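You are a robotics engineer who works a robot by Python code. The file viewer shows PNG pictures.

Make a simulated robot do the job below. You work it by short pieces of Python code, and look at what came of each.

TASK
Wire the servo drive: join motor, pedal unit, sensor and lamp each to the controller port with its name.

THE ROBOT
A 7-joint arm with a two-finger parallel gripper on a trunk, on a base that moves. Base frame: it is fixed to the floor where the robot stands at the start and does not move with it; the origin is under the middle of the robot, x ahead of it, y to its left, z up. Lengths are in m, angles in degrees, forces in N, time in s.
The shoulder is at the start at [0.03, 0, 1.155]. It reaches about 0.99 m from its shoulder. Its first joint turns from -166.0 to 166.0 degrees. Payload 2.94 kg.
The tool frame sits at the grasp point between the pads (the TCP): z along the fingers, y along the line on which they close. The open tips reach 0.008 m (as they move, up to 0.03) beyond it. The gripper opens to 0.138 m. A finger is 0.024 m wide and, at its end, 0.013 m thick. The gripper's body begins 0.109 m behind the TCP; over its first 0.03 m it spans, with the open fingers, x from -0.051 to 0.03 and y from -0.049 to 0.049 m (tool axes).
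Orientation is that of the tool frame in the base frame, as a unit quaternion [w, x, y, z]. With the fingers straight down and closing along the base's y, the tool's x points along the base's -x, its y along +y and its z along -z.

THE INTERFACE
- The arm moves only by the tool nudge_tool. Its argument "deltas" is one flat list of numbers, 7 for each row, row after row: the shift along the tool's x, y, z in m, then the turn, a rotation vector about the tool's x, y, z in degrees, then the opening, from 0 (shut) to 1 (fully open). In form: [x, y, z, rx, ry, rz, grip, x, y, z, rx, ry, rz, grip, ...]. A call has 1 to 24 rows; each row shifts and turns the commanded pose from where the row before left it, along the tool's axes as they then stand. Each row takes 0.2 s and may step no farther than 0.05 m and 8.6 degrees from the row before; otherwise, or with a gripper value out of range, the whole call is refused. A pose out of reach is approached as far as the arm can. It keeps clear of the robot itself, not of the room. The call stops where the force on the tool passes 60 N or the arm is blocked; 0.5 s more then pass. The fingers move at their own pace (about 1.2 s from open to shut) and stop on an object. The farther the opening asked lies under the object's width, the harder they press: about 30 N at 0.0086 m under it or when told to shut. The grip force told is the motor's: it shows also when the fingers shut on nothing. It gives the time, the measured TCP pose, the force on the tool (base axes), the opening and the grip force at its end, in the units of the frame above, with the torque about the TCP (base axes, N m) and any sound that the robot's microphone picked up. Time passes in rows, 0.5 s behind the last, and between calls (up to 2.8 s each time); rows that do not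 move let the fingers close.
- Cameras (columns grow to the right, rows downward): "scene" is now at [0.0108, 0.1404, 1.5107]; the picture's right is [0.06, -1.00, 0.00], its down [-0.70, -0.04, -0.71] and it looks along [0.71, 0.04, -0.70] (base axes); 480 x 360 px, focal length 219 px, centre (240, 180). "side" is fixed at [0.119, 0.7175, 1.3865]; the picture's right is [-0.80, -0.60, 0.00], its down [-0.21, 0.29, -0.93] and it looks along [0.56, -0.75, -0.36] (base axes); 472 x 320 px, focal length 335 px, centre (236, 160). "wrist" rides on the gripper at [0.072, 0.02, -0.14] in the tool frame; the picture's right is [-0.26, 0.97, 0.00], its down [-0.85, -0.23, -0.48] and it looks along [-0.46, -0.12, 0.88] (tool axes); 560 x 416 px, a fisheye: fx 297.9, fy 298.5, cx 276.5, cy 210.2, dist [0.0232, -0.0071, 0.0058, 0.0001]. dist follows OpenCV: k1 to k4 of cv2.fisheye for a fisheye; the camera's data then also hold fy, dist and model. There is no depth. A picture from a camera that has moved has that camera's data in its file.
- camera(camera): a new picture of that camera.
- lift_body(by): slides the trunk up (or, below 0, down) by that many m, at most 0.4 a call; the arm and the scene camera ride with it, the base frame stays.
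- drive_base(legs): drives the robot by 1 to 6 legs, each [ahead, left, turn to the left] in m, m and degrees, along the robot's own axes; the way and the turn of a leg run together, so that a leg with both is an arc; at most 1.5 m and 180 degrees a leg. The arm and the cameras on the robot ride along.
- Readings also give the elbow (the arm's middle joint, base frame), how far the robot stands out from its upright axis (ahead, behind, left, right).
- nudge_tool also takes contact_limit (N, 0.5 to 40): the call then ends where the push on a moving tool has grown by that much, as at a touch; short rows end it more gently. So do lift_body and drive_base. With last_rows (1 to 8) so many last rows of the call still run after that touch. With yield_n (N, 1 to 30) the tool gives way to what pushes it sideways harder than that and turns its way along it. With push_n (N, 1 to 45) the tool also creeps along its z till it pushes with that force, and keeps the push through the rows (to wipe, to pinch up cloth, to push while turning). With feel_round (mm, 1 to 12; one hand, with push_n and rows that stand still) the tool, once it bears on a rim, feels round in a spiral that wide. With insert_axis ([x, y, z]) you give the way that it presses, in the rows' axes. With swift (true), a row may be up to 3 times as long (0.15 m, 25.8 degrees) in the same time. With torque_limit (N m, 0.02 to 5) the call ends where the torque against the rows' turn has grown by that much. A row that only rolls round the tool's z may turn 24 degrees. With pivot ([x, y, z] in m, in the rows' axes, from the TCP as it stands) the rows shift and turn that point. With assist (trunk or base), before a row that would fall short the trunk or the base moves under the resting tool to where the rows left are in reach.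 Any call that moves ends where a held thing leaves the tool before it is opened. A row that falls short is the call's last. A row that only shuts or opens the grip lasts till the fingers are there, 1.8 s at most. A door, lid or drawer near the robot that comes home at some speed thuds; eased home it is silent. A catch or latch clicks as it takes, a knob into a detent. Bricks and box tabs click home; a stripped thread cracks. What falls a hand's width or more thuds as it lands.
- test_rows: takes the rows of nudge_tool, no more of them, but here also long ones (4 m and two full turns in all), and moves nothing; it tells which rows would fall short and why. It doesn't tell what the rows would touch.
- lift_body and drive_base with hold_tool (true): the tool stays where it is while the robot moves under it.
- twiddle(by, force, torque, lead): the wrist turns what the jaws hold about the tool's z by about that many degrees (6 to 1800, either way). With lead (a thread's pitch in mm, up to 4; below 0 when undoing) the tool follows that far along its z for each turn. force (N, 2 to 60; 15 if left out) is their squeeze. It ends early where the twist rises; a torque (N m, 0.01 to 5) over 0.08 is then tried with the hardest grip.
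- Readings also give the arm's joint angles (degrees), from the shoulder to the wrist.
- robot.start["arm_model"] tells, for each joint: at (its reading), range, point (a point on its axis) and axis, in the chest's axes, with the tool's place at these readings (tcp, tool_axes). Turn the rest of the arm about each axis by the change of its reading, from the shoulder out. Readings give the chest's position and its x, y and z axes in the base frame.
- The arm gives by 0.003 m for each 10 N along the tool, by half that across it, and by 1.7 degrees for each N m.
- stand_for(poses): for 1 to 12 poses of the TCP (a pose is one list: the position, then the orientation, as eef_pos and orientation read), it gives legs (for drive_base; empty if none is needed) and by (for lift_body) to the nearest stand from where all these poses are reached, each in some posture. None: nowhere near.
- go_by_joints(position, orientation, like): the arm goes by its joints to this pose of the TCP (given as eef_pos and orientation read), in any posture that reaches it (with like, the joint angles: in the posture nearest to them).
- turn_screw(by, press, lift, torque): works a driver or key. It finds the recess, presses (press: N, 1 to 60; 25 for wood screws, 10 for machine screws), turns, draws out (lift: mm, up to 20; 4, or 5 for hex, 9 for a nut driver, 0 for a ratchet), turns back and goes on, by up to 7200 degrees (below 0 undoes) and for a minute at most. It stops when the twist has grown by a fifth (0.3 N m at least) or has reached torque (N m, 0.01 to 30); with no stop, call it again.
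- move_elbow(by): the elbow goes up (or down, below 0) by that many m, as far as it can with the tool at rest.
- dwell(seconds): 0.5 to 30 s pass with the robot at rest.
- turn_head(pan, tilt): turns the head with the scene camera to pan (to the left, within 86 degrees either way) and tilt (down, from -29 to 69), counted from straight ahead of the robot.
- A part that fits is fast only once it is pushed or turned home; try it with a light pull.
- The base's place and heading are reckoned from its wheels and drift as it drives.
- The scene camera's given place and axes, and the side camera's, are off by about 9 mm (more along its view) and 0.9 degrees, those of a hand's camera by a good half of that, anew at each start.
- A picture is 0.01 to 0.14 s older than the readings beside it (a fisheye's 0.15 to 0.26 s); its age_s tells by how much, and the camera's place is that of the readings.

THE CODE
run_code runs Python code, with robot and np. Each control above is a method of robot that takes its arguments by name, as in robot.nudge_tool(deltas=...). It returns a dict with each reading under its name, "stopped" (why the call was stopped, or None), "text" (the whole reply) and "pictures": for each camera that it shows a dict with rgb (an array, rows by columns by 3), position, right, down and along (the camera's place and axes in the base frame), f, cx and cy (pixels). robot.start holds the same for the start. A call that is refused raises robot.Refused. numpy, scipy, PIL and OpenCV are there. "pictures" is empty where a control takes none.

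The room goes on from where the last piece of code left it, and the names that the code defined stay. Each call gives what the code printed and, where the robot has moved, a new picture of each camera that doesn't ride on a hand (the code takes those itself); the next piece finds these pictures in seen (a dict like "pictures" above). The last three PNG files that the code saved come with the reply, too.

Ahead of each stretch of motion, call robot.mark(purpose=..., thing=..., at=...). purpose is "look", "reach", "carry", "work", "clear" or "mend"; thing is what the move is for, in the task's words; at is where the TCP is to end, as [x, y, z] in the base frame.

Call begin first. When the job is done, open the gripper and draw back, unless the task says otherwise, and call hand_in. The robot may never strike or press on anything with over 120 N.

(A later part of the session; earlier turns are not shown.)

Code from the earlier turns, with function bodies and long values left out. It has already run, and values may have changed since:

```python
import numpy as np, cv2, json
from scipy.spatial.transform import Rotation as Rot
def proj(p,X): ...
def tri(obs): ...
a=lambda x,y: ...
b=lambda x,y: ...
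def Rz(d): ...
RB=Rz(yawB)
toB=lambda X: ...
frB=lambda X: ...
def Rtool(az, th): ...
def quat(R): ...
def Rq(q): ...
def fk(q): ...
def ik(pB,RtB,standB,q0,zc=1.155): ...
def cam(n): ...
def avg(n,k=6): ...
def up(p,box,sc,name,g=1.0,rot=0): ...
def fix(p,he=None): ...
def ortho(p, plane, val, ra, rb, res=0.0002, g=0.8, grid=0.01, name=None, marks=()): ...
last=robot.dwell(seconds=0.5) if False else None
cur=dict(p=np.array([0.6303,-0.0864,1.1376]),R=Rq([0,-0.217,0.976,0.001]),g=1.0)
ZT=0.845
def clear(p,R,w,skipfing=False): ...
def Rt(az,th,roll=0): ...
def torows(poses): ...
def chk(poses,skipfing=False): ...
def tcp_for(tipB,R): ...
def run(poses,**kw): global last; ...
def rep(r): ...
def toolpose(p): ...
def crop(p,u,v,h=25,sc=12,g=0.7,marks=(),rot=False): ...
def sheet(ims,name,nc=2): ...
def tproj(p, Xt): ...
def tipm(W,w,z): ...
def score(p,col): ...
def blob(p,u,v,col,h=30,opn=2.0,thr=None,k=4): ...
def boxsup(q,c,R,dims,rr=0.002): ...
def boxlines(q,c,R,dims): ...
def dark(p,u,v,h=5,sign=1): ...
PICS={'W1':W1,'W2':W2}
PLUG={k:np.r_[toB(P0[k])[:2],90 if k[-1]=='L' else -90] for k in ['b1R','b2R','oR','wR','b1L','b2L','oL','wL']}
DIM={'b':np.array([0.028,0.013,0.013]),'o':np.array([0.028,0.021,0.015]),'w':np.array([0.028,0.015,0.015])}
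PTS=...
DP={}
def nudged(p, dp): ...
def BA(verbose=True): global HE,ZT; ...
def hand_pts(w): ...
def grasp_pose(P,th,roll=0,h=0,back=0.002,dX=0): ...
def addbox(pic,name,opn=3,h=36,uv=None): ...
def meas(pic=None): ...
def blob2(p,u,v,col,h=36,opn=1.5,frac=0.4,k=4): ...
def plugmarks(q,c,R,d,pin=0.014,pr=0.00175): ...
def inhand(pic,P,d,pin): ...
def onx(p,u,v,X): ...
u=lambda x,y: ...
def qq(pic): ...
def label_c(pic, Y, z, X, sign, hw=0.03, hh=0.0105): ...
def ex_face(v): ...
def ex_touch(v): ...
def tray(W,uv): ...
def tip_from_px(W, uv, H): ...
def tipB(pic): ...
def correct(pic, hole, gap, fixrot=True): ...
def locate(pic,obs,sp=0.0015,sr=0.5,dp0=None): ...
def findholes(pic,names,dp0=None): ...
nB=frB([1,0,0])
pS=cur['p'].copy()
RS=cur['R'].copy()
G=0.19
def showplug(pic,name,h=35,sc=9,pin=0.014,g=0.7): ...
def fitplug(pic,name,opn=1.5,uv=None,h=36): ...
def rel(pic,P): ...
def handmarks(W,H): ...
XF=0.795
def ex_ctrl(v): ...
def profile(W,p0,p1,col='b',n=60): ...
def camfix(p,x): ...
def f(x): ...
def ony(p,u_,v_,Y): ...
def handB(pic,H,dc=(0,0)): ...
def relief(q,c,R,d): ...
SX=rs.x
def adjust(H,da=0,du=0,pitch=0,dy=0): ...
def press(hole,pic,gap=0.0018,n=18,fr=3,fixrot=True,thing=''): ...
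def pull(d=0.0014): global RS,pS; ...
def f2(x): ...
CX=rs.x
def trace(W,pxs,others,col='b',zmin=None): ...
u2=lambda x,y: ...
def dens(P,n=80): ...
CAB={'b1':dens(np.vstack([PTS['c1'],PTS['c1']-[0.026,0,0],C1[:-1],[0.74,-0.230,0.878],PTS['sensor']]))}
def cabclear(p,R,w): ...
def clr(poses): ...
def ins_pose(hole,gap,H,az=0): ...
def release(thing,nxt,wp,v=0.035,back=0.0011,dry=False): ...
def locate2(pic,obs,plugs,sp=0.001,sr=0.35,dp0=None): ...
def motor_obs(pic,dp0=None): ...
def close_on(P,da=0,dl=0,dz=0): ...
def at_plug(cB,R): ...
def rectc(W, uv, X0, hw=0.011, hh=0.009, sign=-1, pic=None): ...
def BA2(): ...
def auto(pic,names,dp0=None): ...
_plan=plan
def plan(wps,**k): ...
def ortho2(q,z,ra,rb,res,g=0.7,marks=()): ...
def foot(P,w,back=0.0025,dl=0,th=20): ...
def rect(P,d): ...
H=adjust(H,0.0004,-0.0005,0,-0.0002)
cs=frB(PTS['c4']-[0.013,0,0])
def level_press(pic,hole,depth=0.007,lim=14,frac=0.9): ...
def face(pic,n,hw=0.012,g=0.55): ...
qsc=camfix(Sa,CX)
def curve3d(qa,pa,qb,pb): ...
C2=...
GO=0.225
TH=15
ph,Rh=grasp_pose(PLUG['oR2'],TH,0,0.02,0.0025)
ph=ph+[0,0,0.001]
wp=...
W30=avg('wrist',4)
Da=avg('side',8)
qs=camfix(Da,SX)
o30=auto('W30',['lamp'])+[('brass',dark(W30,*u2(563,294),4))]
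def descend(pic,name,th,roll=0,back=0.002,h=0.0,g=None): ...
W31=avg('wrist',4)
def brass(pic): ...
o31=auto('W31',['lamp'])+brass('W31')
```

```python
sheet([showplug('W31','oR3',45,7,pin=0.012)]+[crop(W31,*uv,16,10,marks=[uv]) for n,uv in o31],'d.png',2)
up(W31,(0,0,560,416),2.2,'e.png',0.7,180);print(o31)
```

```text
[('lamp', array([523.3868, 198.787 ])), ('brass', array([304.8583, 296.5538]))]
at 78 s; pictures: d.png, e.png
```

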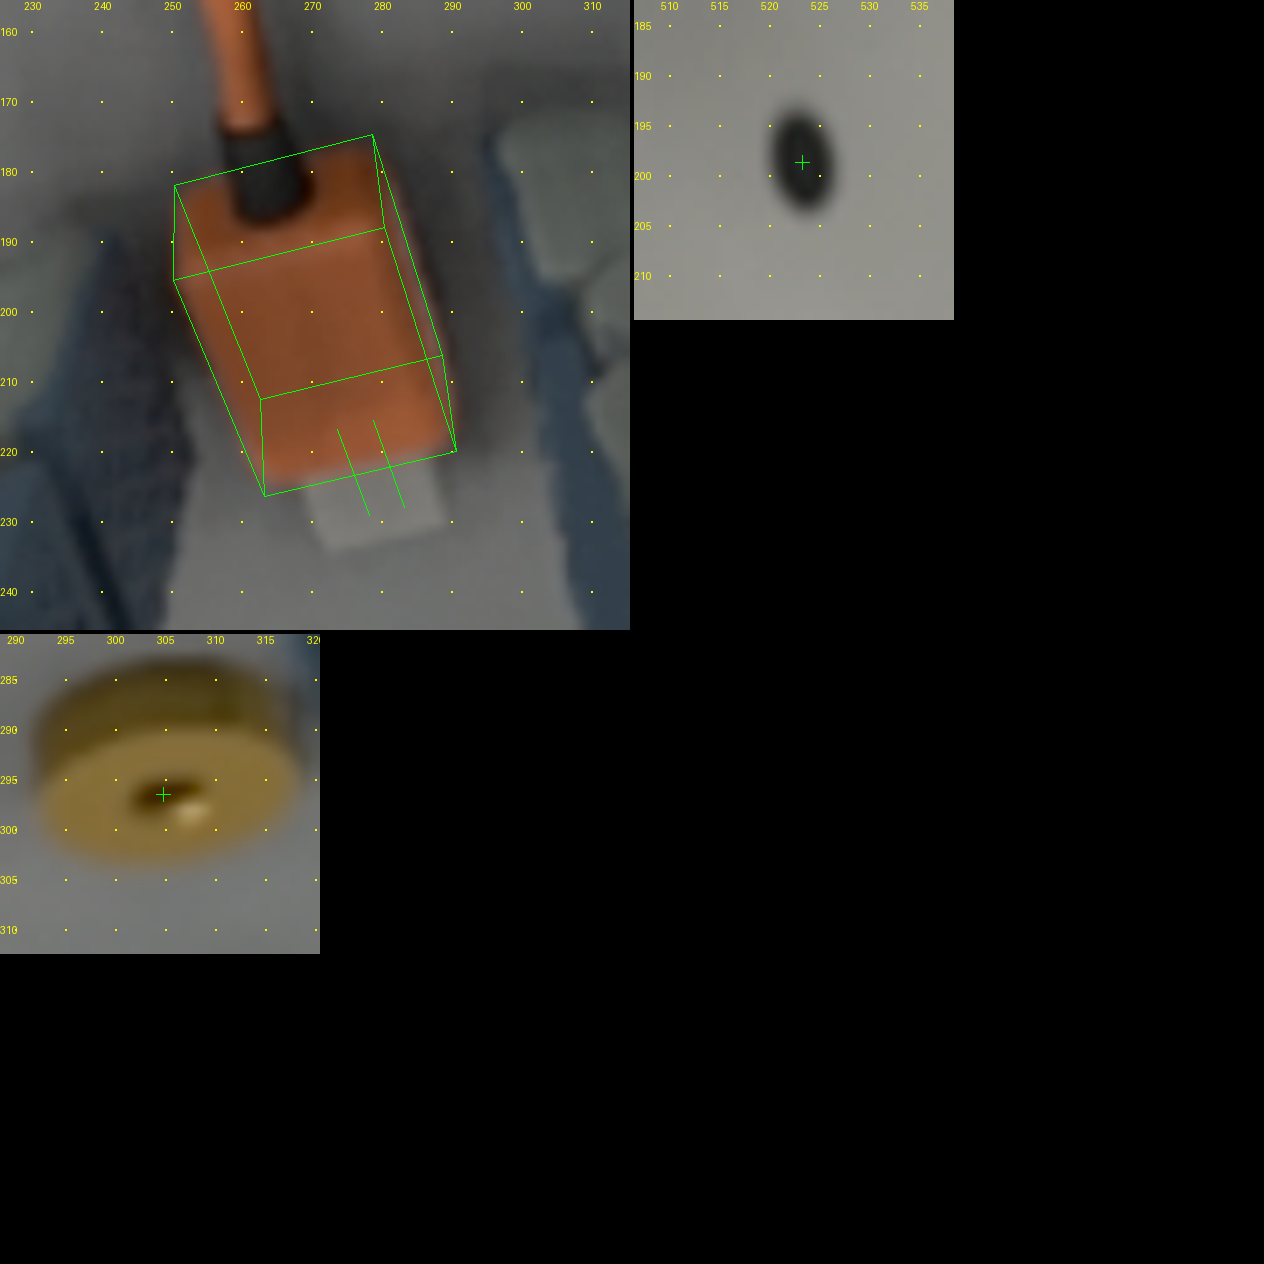

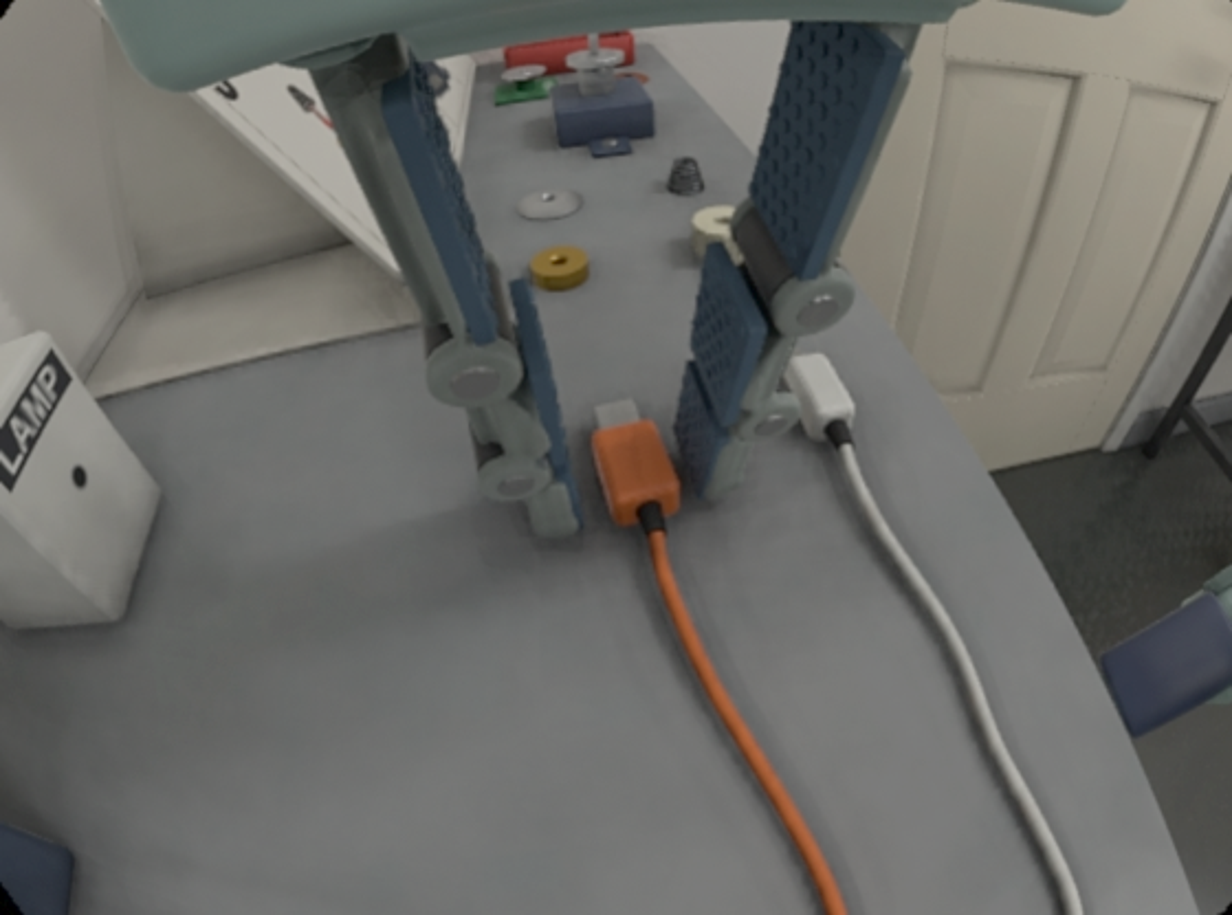

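```python
def close_on(P,da=0,dl=0,dz=0):
    n=np.array([np.cos(np.radians(P[2])),np.sin(np.radians(P[2])),0]);l=np.array([-n[1],n[0],0])
    p=cur['p']+frB(n*da+l*dl+[0,0,dz]);R=cur['R']
    return run([(p,R,cur['g']),(p,R,0.0),(p,R,0.0),(p,R,0.0)])
r=close_on(PLUG['oR3'],-0.001,-0.0012,-0.0016)
W32=avg('wrist',4);PICS['W32']=W32
locate('W32',auto('W32',['lamp'])+brass('W32'),sp=0.001,sr=0.3);rel('W32',PLUG['oR3'])
H=inhand('W32',PLUG['oR3'],DIM['o'],0.012);H['pr']=0.00585
def shell(q,c,R,H,w=0.0117,h=0.008):
    return [(l,(255,255,0)) for l in boxlines(q,c+R[:,0]*(H['d'][0]/2+H['pin']/2),R,[H['pin'],w,h])]
def handmarks(W,H):
    pt,R=toolpose(W);Rp=R@np.array([H['a'],[0,1,0],np.cross(H['a'],[0,1,0])]).T;c=pt+R@H['c']
    if H.get('pr',0)>0.005:return boxlines(fix(W),c,Rp,H['d'])+shell(fix(W),c,Rp,H)
    return plugmarks(fix(W),c,Rp,H['d'],H['pin'],H.get('pr',0.00175))
sheet([crop(W32,272,208,34,10,g=0.6,marks=handmarks(W32,H)),crop(W32,272,208,34,10,g=0.6)],'a.png')
```

```text
t 79.6 stop None tcpB [ 0.6277 -0.3466  0.8717] err mm [ 1.8  0.3 -1.7] rot [-0.18 -0.29  0.06]
  F_B [-0.  -0.8  0.9] T_B [-0.03  0.04 -0.05] w 0.0192 gf 30.7 q [-19.1, 24.3, -39.4, 103.9, 1.9, 51.0, 66.5]
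   ['mean force: [-0.02, -0.19, 0.07]', "joints allow a turn about the tool's z of: [150.0, -260.0]"]
W32 dp [-0.  -0.9  0.6] [-0.08 -0.1  -0.12] res [-0.   0.1  0.   0. ]
tips vs plug mm: along -3.9 left -1.4  low corner over table -0.9  yaw -0.2
in hand [-0.0049  0.0014  0.0259] [-0.9661  0.0029  0.258 ]
at 80 s; pictures: scene, side, a.png
```

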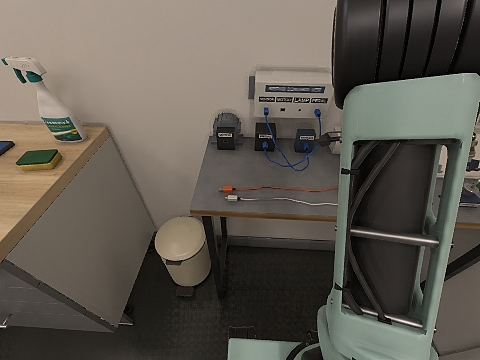

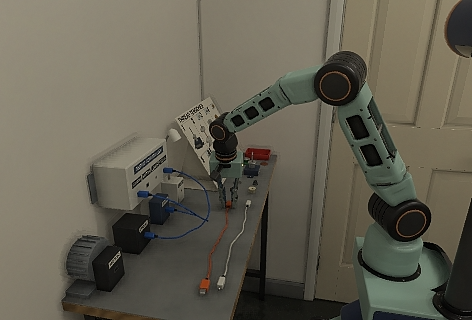

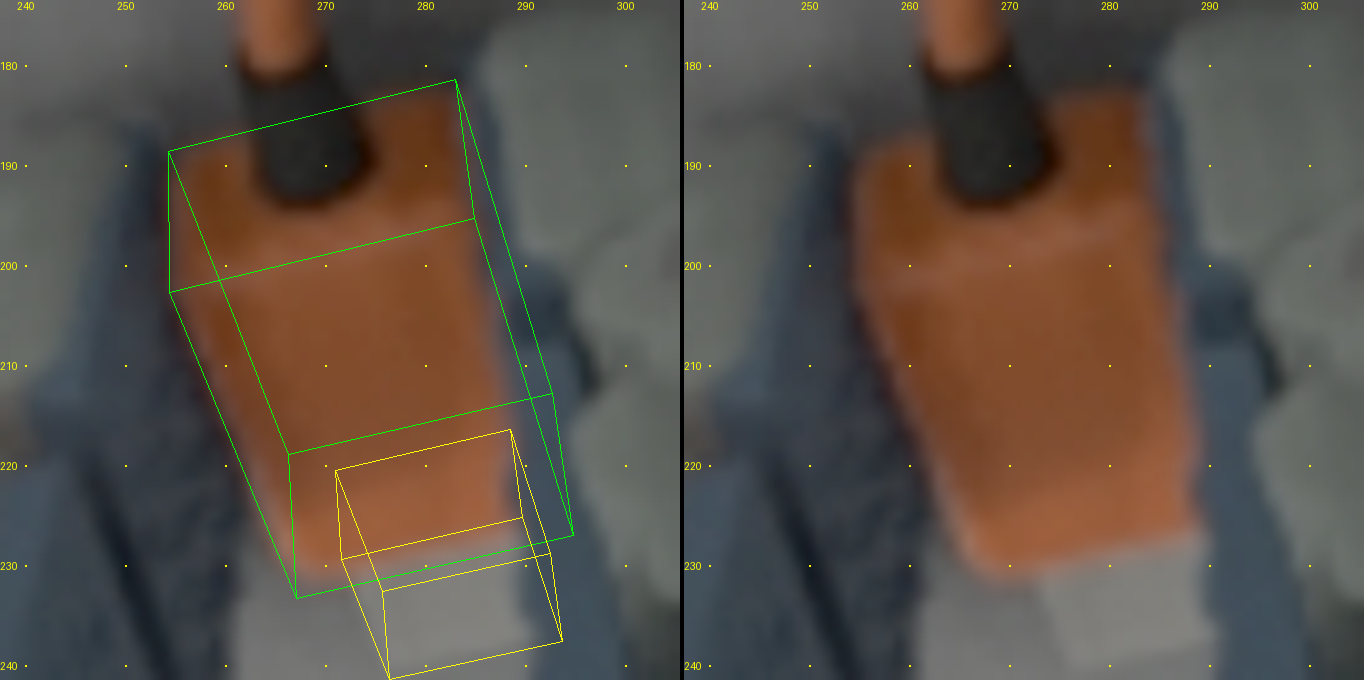

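```python
H=adjust(H,0,-0.0009,0,0)
pI,RI=ins_pose(PTS['c2'],0.008,H);pI=pI+frB([-0.001,0,0.0015])
p0,R0=cur['p'],cur['R']
Ra=Rt(-66,TH);Rb=Rt(-35,TH);Rc=Rt(-8,TH)
wp=[(p0+frB([0,0.002,0.018]),R0,0),(at_plug([0.628,-0.318,0.945],Ra),Ra,0),(at_plug([0.655,-0.24,1.015],Rb),Rb,0),(at_plug([0.718,-0.155,1.02],Rc),Rc,0),(pI,RI,0)]
poses=plan(wp,v=0.032);clr(poses)
assert min(cabclear(p,R,0.019)[1] for p,R,g in poses)>0.012
robot.mark(purpose='carry',thing='motor cable plug to the MOTOR port',at=ins_pose(PTS['c2'],0,H)[0].tolist())
r=run(poses)
W33=avg('wrist',4);PICS['W33']=W33
sheet([crop(W33,275,222,45,10,g=0.7,marks=handmarks(W33,H)+[(proj(fix(W33),frB(PTS['c2'])),(255,0,0))])],'a.png',1);up(W33,(0,0,560,416),2.2,'b.png',0.7,180)
```

```text
[('lamph', 0.101, 'b2:cam', 0.039), ('lamph', 0.109, 'b2:body', 0.054), ('lamph', 0.12, 'b2:prox', 0.056), ('ctrl', 0.128, 'b2:fing', 0.053), ('ctrl', 0.129, 'b2:fing', 0.046), ('ctrl', 0.13, 'b2:tip', 0.04), ('ctrl', 0.126, 'b2:tip', 0.038), ('ctrl', 0.119, 'b2:tip', 0.038), ('ctrl', 0.108, 'b2:tip', 0.041), ('ctrl', 0.093, 'b2:tip', 0.04), ('ctrl', 0.076, 'b2:tip', 0.052), ('ctrl', 0.057, 'b1:tip', 0.038), ('ctrl', 0.035, 'b1:tip', 0.031), ('ctrl', 0.024, 'b1:tip', 0.028), ('ctrl', 0.024, 'b1:tip', 0.028)]
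t 82.9 stop None tcpB [ 0.752  -0.1355  1.0295] err mm [ 1.8  0.4 -1.5] rot [-0.32 -0.28  0.  ]
  F_B [-0.5 -0.3 -0.1] T_B [-0.01 -0.02 -0.02] w 0.0192 gf 30.1 q [-21.8, 23.2, -24.4, 74.6, 9.6, 68.8, -1.7]
   ["joints allow a turn about the tool's z of: [200.0, -180.0]"]
at 83 s; pictures: scene, side, a.png, b.png
```

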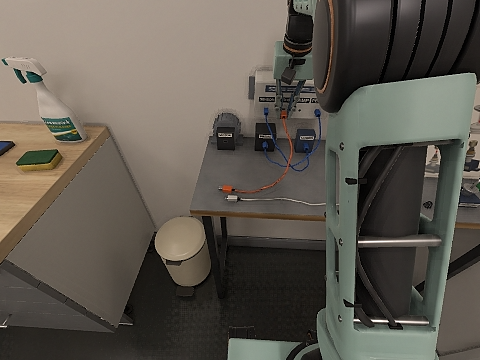

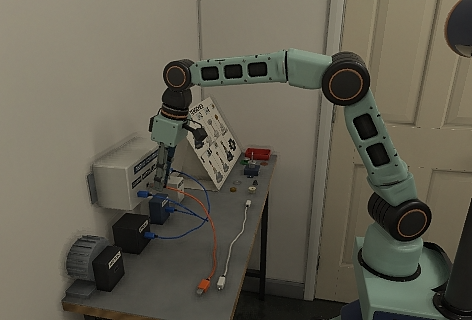

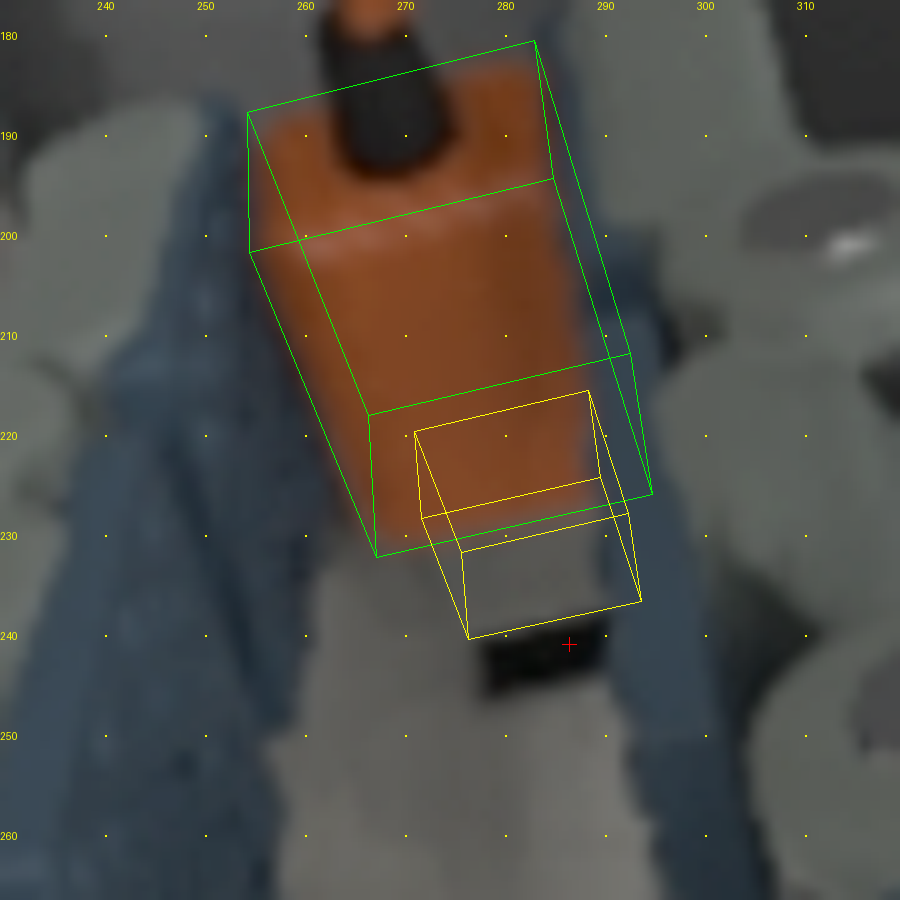

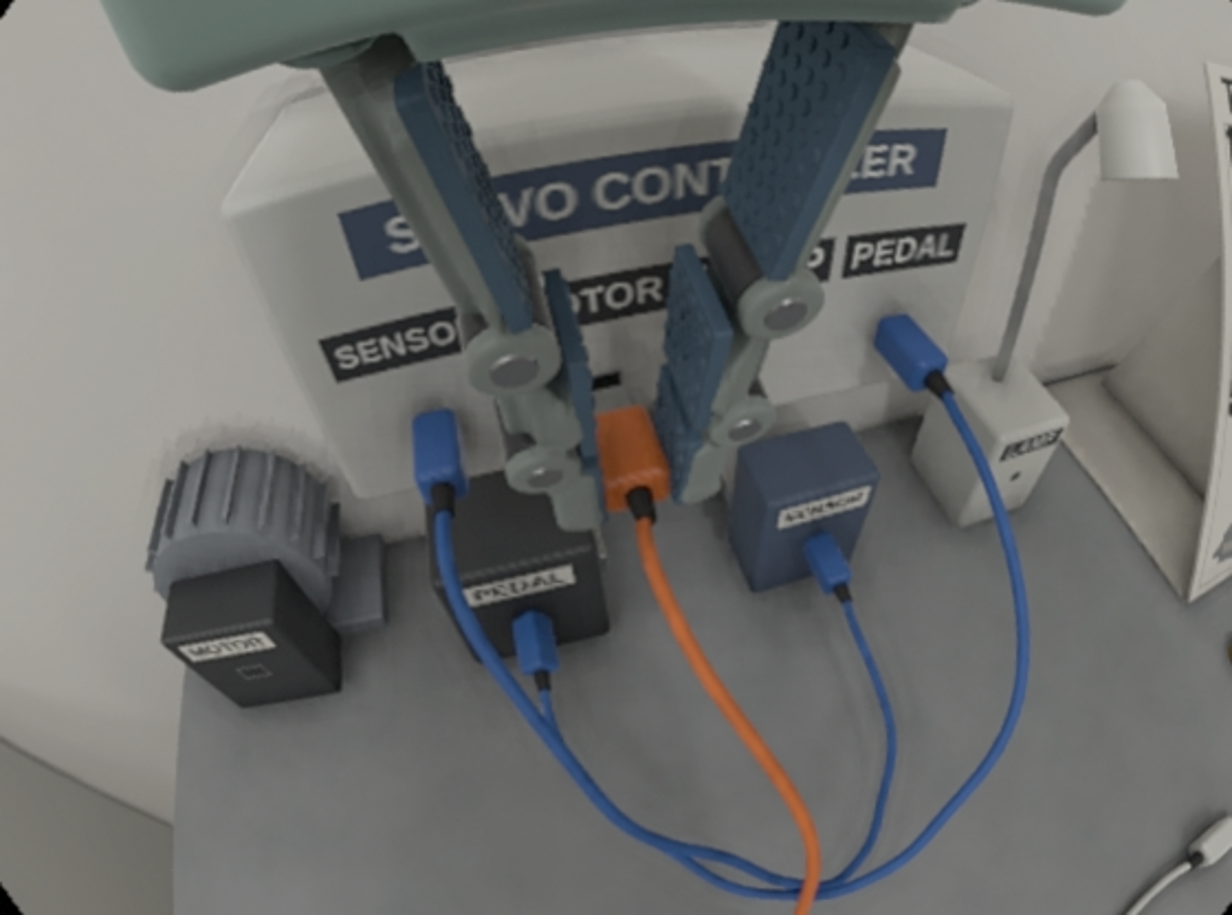

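```python
PTS['c2TR']=PTS['c2']+[0,-0.0064,0.0045]
o33=[('c2TR',np.array([277.6,246.7])),('motor',rectc(W33,u2(253,672),XF)),('lamp',dark(W33,*u2(1016,476),5))]
locate('W33',o33,sp=0.0012,sr=0.3);print(tipB('W33'),PTS['c2'])
pm,Rm=meas('W33');print('roll',np.degrees(toB(Rm[:,1])[2]))
Da=avg('side',8);qs=camfix(Da,SX);c,Rp=handB('W33',H)
sheet([crop(W33,280,238,16,20,g=0.7,marks=handmarks(W33,H)+[(l,(255,0,0)) for l in boxlines(qq('W33'),frB(PTS['c2']),RB,[0,0.0128,0.009])]),crop(Da,155,185,16,20,g=0.6,marks=shell(qs,c,Rp,H)+[(relief(qs,c,Rp,H['d']),(255,0,0))]),crop(W33,280,238,16,20,g=0.7),crop(Da,155,185,16,20,g=0.6)],'a.png')
```

```text
W33 dp [ 1.2 -0.  -0.1] [-0.02  0.03 -0.15] res [ 0.1  0.1 -0.2  0.   0.1 -0.1]
(array([ 0.7892, -0.1356,  1.0054]), array([ 1.    , -0.001 ,  0.0051])) [ 0.7958 -0.1359  1.0048]
roll -0.2846692275659458
at 83 s; pictures: a.png
```

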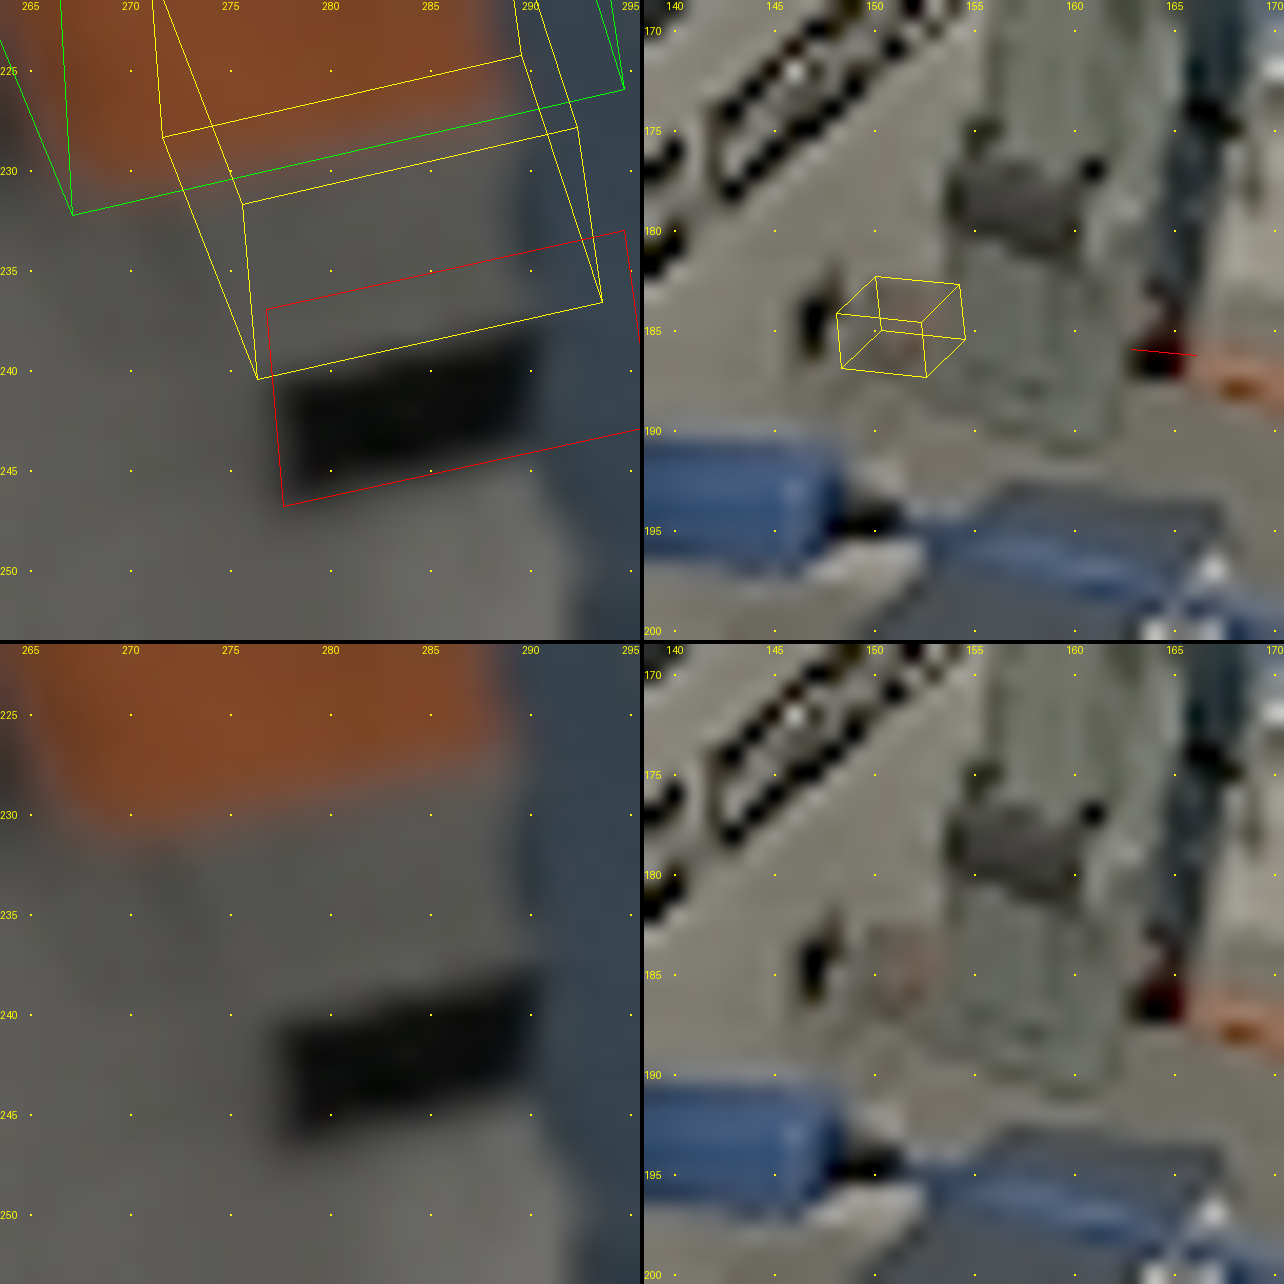

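```python
def slide(hole,pic,thing,to,lim=7,step=0.0016):
    robot.mark(purpose='work',thing=thing,at=ins_pose(hole,-H['pin'],H)[0].tolist())
    p,R=correct(pic,hole,0.003);n=int(np.ceil((0.003+to)/step))
    poses=[(p,R,0)]+[(p+nB*(0.003+to)*k/n,R,0) for k in range(1,n+1)]
    return run(poses+[poses[-1]],contact_limit=lim)
r=slide(PTS['c2'],'W33','motor cable plug into the MOTOR port',0.013)
W34=avg('wrist',4);PICS['W34']=W34
def mot(pic):
    # coarse search, then the exact centre, of the motor's socket
    W=PICS[pic];q=fix(W);X=PTS['motor'];I=W['rgb'].astype(np.float32).mean(2);t=np.linspace(-1,1,15)
    ring=np.array([[0,0.0069*a_,0.005*s_] for a_ in t for s_ in(-1,1)]+[[0,0.0069*s_,0.005*a_] for a_ in t for s_ in(-1,1)]);best=None
    for dy in np.arange(-0.007,0.0071,0.0005):
        for dz in np.arange(-0.007,0.0071,0.0005):
            w_=proj(q,frB(X+[0,dy,dz]+ring)).astype(np.float32);sc=cv2.remap(I,w_[None,:,0],w_[None,:,1],cv2.INTER_LINEAR).mean()
            if best is None or sc>best[0]:best=(sc,dy,dz)
    return ('motor',rectc(W,proj(q,frB(X+[0,best[1],best[2]])),X[0]))
def lampo(pic):return ('lamp',dark(PICS[pic],*proj(fix(PICS[pic]),frB(PTS['lamp'])),5))
locate('W34',[mot('W34'),lampo('W34')],sp=0.0012,sr=0.3);print(tipB('W34'))
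cs=frB(PTS['c2']-[0.0132,0,0])
sheet([crop(W34,275,218,40,10,g=0.7,marks=[(l,(255,0,0)) for l in boxlines(qq('W34'),frB(PTS['c2']),RB,[0,0.0128,0.009])])],'a.png',1)
```

```text
move tip mm [ 3.6 -0.3 -0.5] rot [0.28 0.29 0.06]
t 85.5 stop stopped in row 10: the force on the tool changed by as much as was asked; the commanded pose now lies on the row's line, as far along as the tool got tcpB [ 0.7652 -0.1356  1.0296] err mm [0. 0. 0.] rot [0. 0. 0.]
  F_B [-0.5  0.1 -1.2] T_B [ 0.01  0.05 -0.03] w 0.0192 gf 29.6 q [-20.0, 26.1, -23.9, 69.9, 11.1, 71.7, -2.4]
   ["joints allow a turn about the tool's z of: [190.0, -180.0]", "stopped in row 10: the force on the tool changed by as much as was asked; the commanded pose now lies on the row's line, as far along as the tool got"]
W34 dp [ 0.6 -0.5 -0.2] [-0.06 -0.1  -0.11] res [-0.1  0.1  0.  -0. ]
(array([ 0.8013, -0.1355,  1.005 ]), array([ 1.    , -0.0028, -0.0081]))
at 85 s; pictures: scene, side, a.png
```

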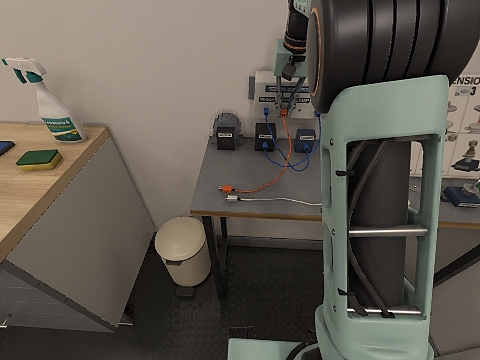

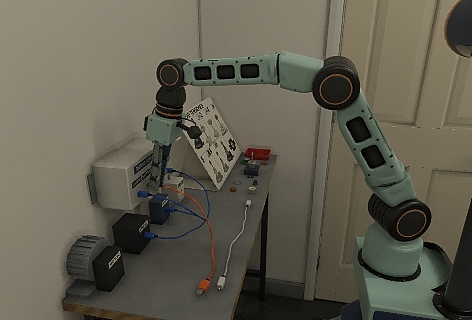

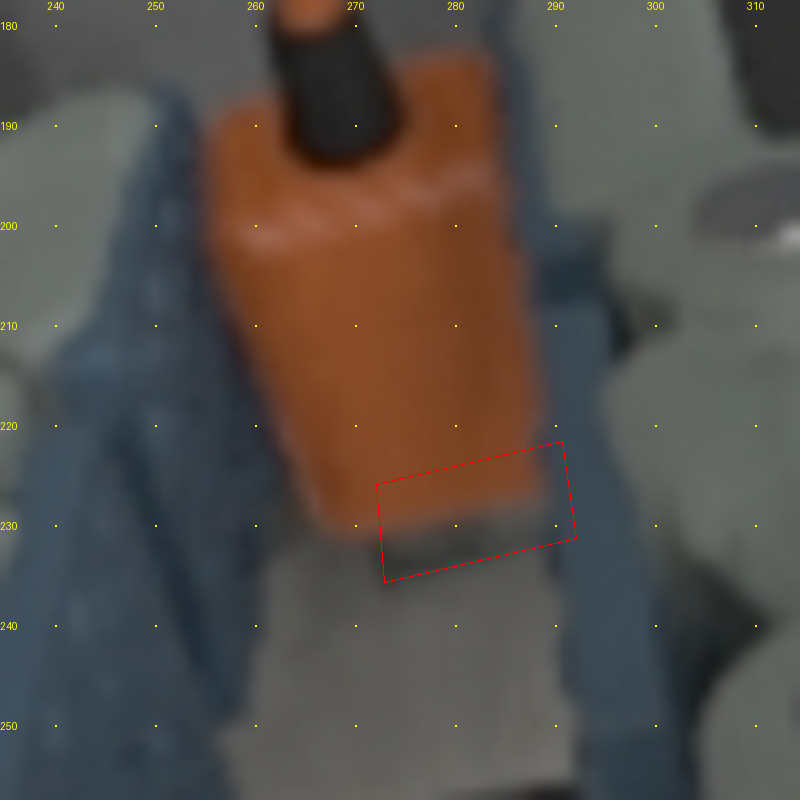

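```python
def home(depth,lim=22,step=0.0012,nose=0.8):
    # straight push; the hand is turned a little nose-up about the plug, as the push tips it down by about that much
    n=int(np.ceil(depth/step));piv=cur['p']+cur['R']@(H['c']+H['a']*H['d'][0]/2);poses=[]
    for k in range(1,n+1):
        Q=Rot.from_rotvec(frB([0,-1,0])*np.radians(nose)*min(1,k/4)).as_matrix();poses.append((piv+Q@(cur['p']-piv)+nB*depth*k/n,Q@cur['R'],0))
    return run(poses,contact_limit=lim)
r=home(0.015)
W35=avg('wrist',4);PICS['W35']=W35
locate('W35',[mot('W35'),lampo('W35')],sp=0.0012,sr=0.3);print(tipB('W35'))
sheet([crop(W35,275,212,40,10,g=0.7,marks=boxlines(qq('W35'),cs,RB,H['d']))],'a.png',1)
```

```text
t 88.2 stop None tcpB [ 0.7708 -0.1361  1.0302] err mm [-9.  -0.5  0.9] rot [0.17 0.51 0.05]
  F_B [-21.8  -0.1   1.5] T_B [-0.    0.4   0.04] w 0.0192 gf 29.6 q [-19.3, 27.4, -23.6, 68.3, 11.6, 71.9, -2.7]
   ["joints allow a turn about the tool's z of: [190.0, -180.0]", 'heard: snap']
W35 dp [0.7 0.1 0.2] [ 0.06 -0.11 -0.05] res [0. 0. 0. 0.]
(array([ 0.8068, -0.1356,  1.0049]), array([ 1.    , -0.001 , -0.0032]))
at 88 s; pictures: scene, side, a.png
```

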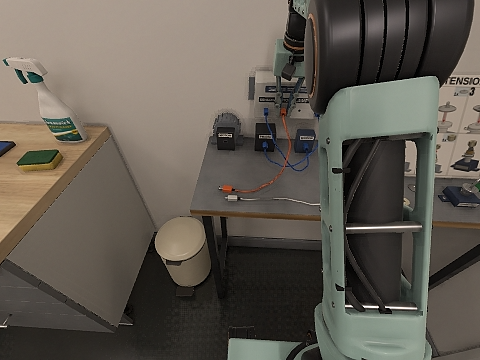

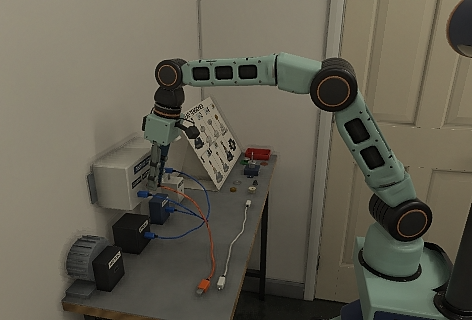

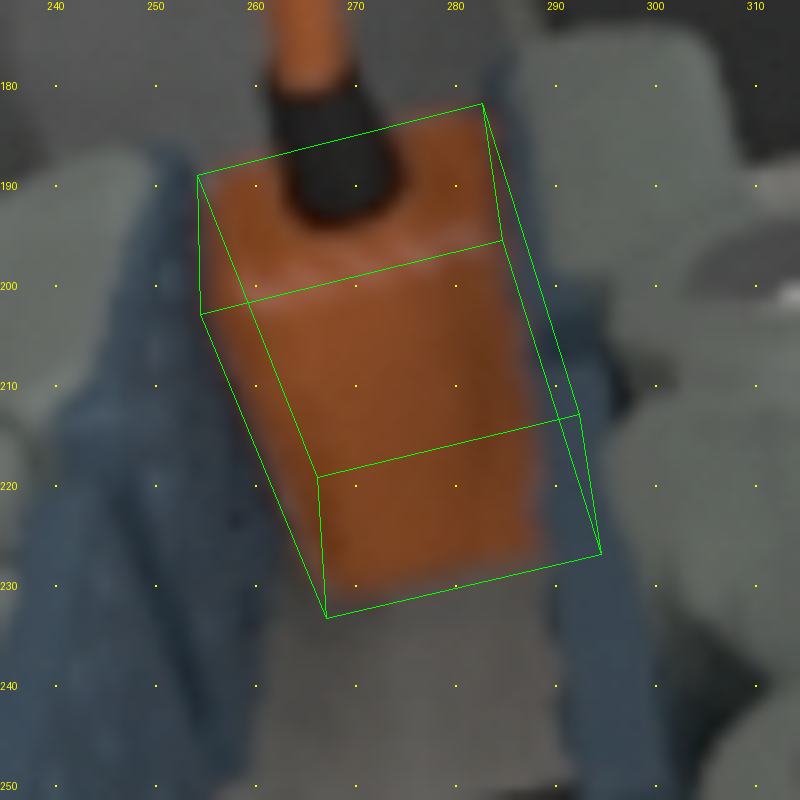

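```python
def unload_pull(d=0.0015):
    global pS,RS
    pS=np.array(last['eef_pos']);RS=cur['R'].copy();e=(cur['p']-pS)@nB;p0=cur['p'].copy();pS=p0-nB*e
    x0=np.array(last['eef_pos'])
    r=run([(p0-nB*e*0.5,RS,0),(pS,RS,0),(pS-nB*d,RS,0),(pS-nB*d,RS,0),(pS-nB*d,RS,0)])
    print('moved mm',toB(np.array(r['eef_pos'])-x0)*1e3);return r
r=unload_pull(0.0015)
W36=avg('wrist',4);PICS['W36']=W36
locate('W36',[mot('W36'),lampo('W36')],sp=0.0012,sr=0.3);print(tipB('W36'))
Sa=avg('scene',8);Da=avg('side',8);qsc=camfix(Sa,CX);qs=camfix(Da,SX)
sheet([ortho2(qsc,ZT+0.006,(0.52,0.70),(-0.12,0.08),0.0003),ortho2(qs,ZT+0.006,(0.52,0.70),(-0.12,0.08),0.0003)],'a.png')
sheet([crop(Da,190,235,70,6,g=0.6),crop(Sa,270,155,70,6,g=0.7)],'b.png')
```

```text
t 89.3 stop None tcpB [ 0.7703 -0.1359  1.0287] err mm [ 1.  -0.3 -0.6] rot [ 0.24 -0.68  0.19]
  F_B [ 3.   0.9 -0.8] T_B [0.   0.01 0.05] w 0.0192 gf 29.8 q [-19.9, 25.6, -23.7, 71.1, 11.1, 69.5, -2.6]
   ['mean force: [1.3, 1.92, 0.07]', "joints allow a turn about the tool's z of: [190.0, -180.0]"]
moved mm [-0.4532  0.2113 -1.5   ]
W36 dp [ 0.6 -0.2  0.2] [-0.02 -0.11 -0.09] res [-0.   0.1  0.   0. ]
(array([ 0.8065, -0.1358,  1.0049]), array([ 0.9998, -0.0007,  0.0178]))
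at 89 s; pictures: scene, side, a.png, b.png
```

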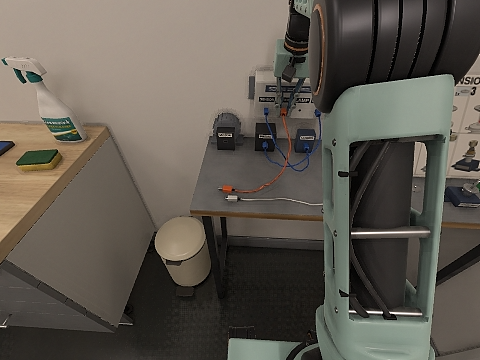

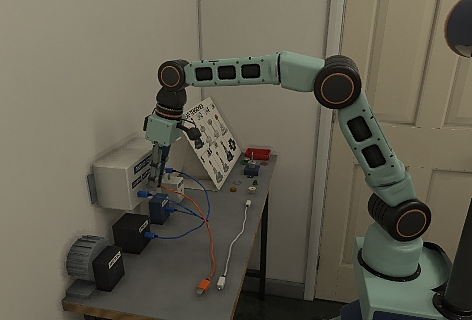

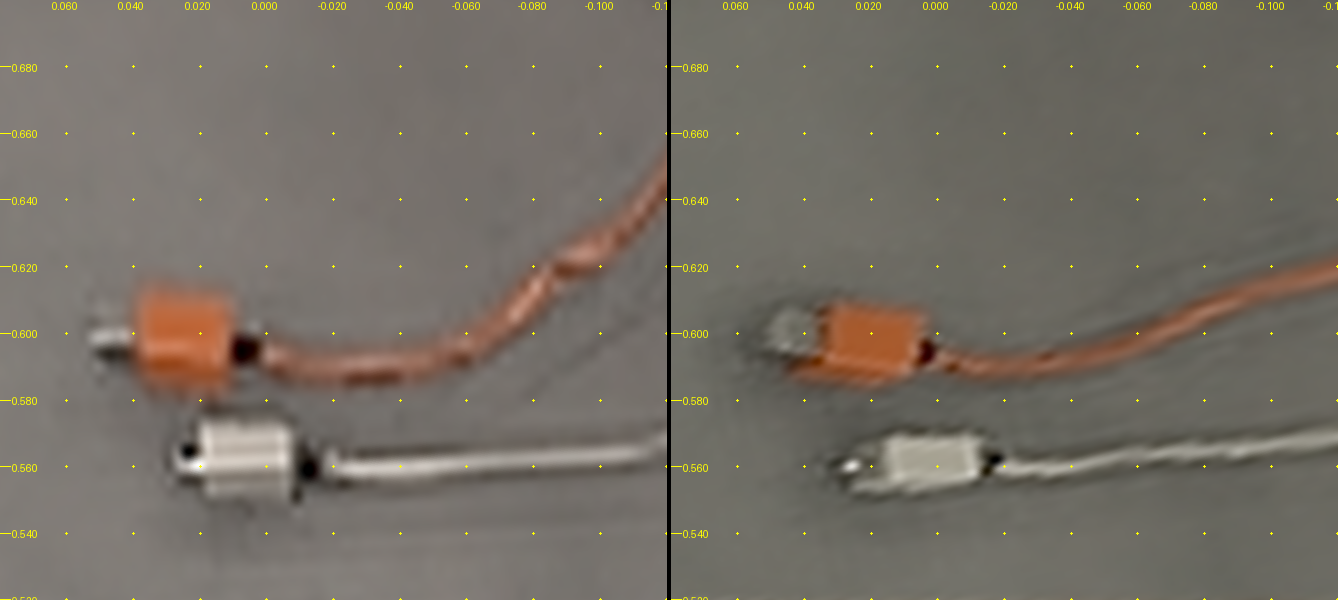

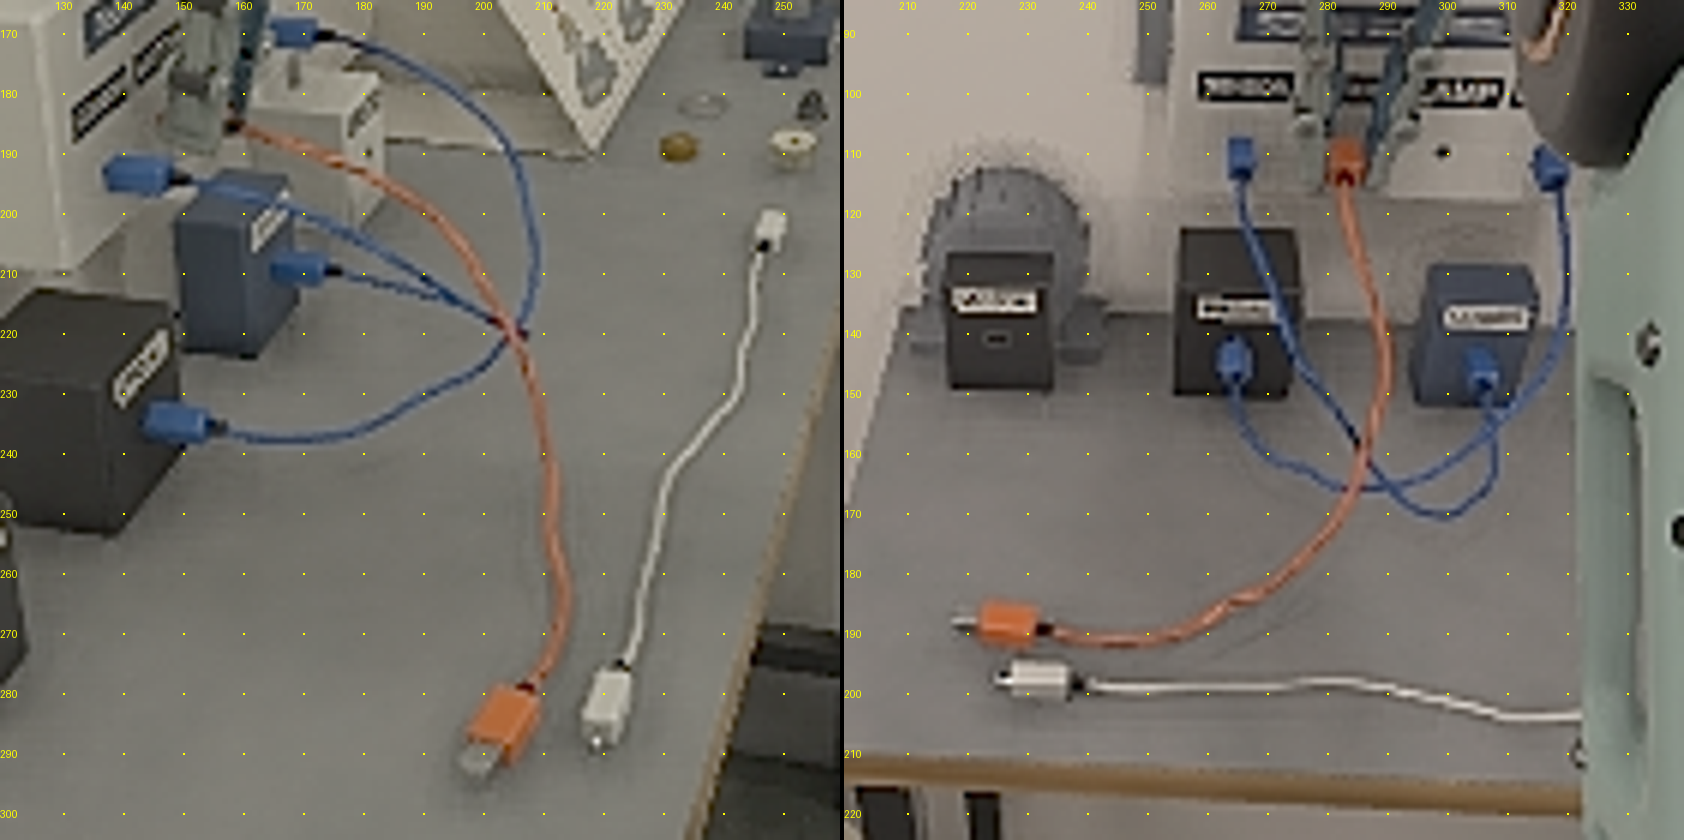

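```python
C3=curve3d(qs,[(166,188),(180,193.5),(190,199),(197,208),(205,221),(209.5,232),(211,245),(212,256),(213.5,266),(211,275)],qsc,[(283,116),(285.5,126),(289,137),(290,146),(288,156),(285,165),(280,173.5),(273,180),(264,185),(256,189.5),(246,191),(235,189.7)])
print(C3)
CAB['o']=dens(np.vstack([PTS['c2'],PTS['c2']-[0.03,0,0],C3]))
PLUG['oL2']=np.array([0.597,0.0245,83.])
for th in (8,12,15):clr([grasp_pose(PLUG['oL2'],th,0,h)+(0.19,) for h in (0,0.02,0.05)])
TH=13;GO=0.195
ph,Rh=grasp_pose(PLUG['oL2'],TH,0,0.02,0.0025);ph=ph+frB([0,0,0.001])
wp=[(pS+frB([-0.010,0,0.026]),RS,0.225),(frB([0.705,-0.085,1.068]),Rt(18,14),0.21),(frB([0.625,-0.005,0.985]),Rt(60,TH),GO),(ph,Rh,GO)]
poses=release('','',wp,dry=True)
```

```text
[[ 0.7429 -0.1367  0.9992]
 [ 0.7087 -0.1457  0.9824]
 [ 0.6844 -0.1524  0.9655]
 [ 0.6664 -0.1534  0.9398]
 [ 0.642  -0.1432  0.9082]
 [ 0.6262 -0.1286  0.8858]
 [ 0.615  -0.1023  0.8644]
 [ 0.6057 -0.0768  0.8507]
 [ 0.5928 -0.0447  0.8468]
 [ 0.5872 -0.0039  0.8539]]
[('ctrl', 0.146, 'o:tip', 0.013), ('ctrl', 0.146, 'o:tip', 0.017), ('ctrl', 0.147, 'o:tip', 0.039)]
[('ctrl', 0.146, 'o:tip', 0.013), ('ctrl', 0.146, 'o:tip', 0.017), ('ctrl', 0.147, 'o:tip', 0.039)]
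[('ctrl', 0.146, 'o:tip', 0.012), ('ctrl', 0.146, 'o:tip', 0.017), ('ctrl', 0.147, 'o:tip', 0.039)]
[('ctrl', 0.011, 'o:tip', 0.02), ('ctrl', 0.027, 'o:tip', 0.028), ('ctrl', 0.051, 'b1:tip', 0.038), ('ctrl', 0.069, 'b1:tip', 0.041), ('ctrl', 0.084, 'b1:tip', 0.04), ('ctrl', 0.096, 'b1:tip', 0.046), ('ctrl', 0.108, 'b1:tip', 0.057), ('ctrl', 0.121, 'b1:fing', 0.066), ('ctrl', 0.128, 'b1:fing', 0.078), ('ctrl', 0.136, 'o:tip', 0.076), ('ctrl', 0.141, 'o:tip', 0.046), ('ctrl', 0.145, 'o:tip', 0.024), ('ctrl', 0.146, 'o:tip', 0.017), ('ctrl', 0.146, 'o:tip', 0.017)]
at 89 s; pictures: none, as the robot has not moved
```

```python
r=release('motor cable plug in the MOTOR port','motor cable, second plug',wp,back=0.0003)
W37=avg('wrist',4);PICS['W37']=W37;up(W37,(0,0,560,416),2.2,'a.png',0.7,180)
locate('W37',[mot('W37')],sp=0.001,sr=0.25);PLUG['oL3']=fitplug('W37','oL2',2);print(PLUG['wL']);PLUG['wL2']=fitplug('W37','wL',3);rel('W37',PLUG['oL3'])
ortho(nudged(W37,DP['W37']),'z',ZT+0.0128,(0.54,0.64),(-0.03,0.06),0.00013,marks=foot(PLUG['oL3'],0.027,dl=-0.0013)+[rect(PLUG['oL3'],DIM['o']),rect(PLUG['wL2'],[0.026,0.0135])],name='b.png')
```

```text
[('ctrl', 0.011, 'o:tip', 0.019), ('ctrl', 0.028, 'o:tip', 0.028), ('ctrl', 0.051, 'b1:tip', 0.038), ('ctrl', 0.069, 'b1:tip', 0.041), ('ctrl', 0.083, 'b1:tip', 0.04), ('ctrl', 0.096, 'b1:tip', 0.046), ('ctrl', 0.108, 'b1:tip', 0.057), ('ctrl', 0.121, 'b1:fing', 0.066), ('ctrl', 0.128, 'b1:fing', 0.078), ('ctrl', 0.136, 'o:tip', 0.076), ('ctrl', 0.141, 'o:tip', 0.046), ('ctrl', 0.145, 'o:tip', 0.024), ('ctrl', 0.146, 'o:tip', 0.017), ('ctrl', 0.146, 'o:tip', 0.017)]
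t 90.2 stop None tcpB [ 0.7712 -0.1376  1.028 ] err mm [ 0.7 -2.  -1.3] rot [ 0.24 -0.68  0.19]
  F_B [ 0.1  0.3 -0.2] T_B [-0.04 -0.01 -0.02] w 0.0307 gf 0.0 q [-19.7, 25.8, -23.6, 70.7, 11.2, 69.6, -2.8]
   ["joints allow a turn about the tool's z of: [190.0, -180.0]"]
t 93.4 stop None tcpB [0.5971 0.016  0.8919] err mm [ 1.2  0.4 -2.2] rot [ 0.3  -0.68 -0.06]
  F_B [ 0.5 -1.  -0.6] T_B [-0.03  0.05  0.  ] w 0.0279 gf 0.0 q [-21.6, 15.1, -4.7, 106.9, 16.5, 53.1, -75.3]
   ["joints allow a turn about the tool's z of: [280.0, -100.0]"]
W37 dp [0.  0.1 0.2] [ 0.01 -0.04  0.03] res [-0.  0.]
oL2 [ 0.5971  0.023  83.571 ] rms 0.35
[ 0.5611  0.0066 90.5861]
wL [ 0.5606  0.0058 89.9128] rms 0.65
tips vs plug mm: along 0.0 left -1.3  low corner over table 21.6  yaw -0.5
at 93 s; pictures: scene, side, a.png, b.png
```

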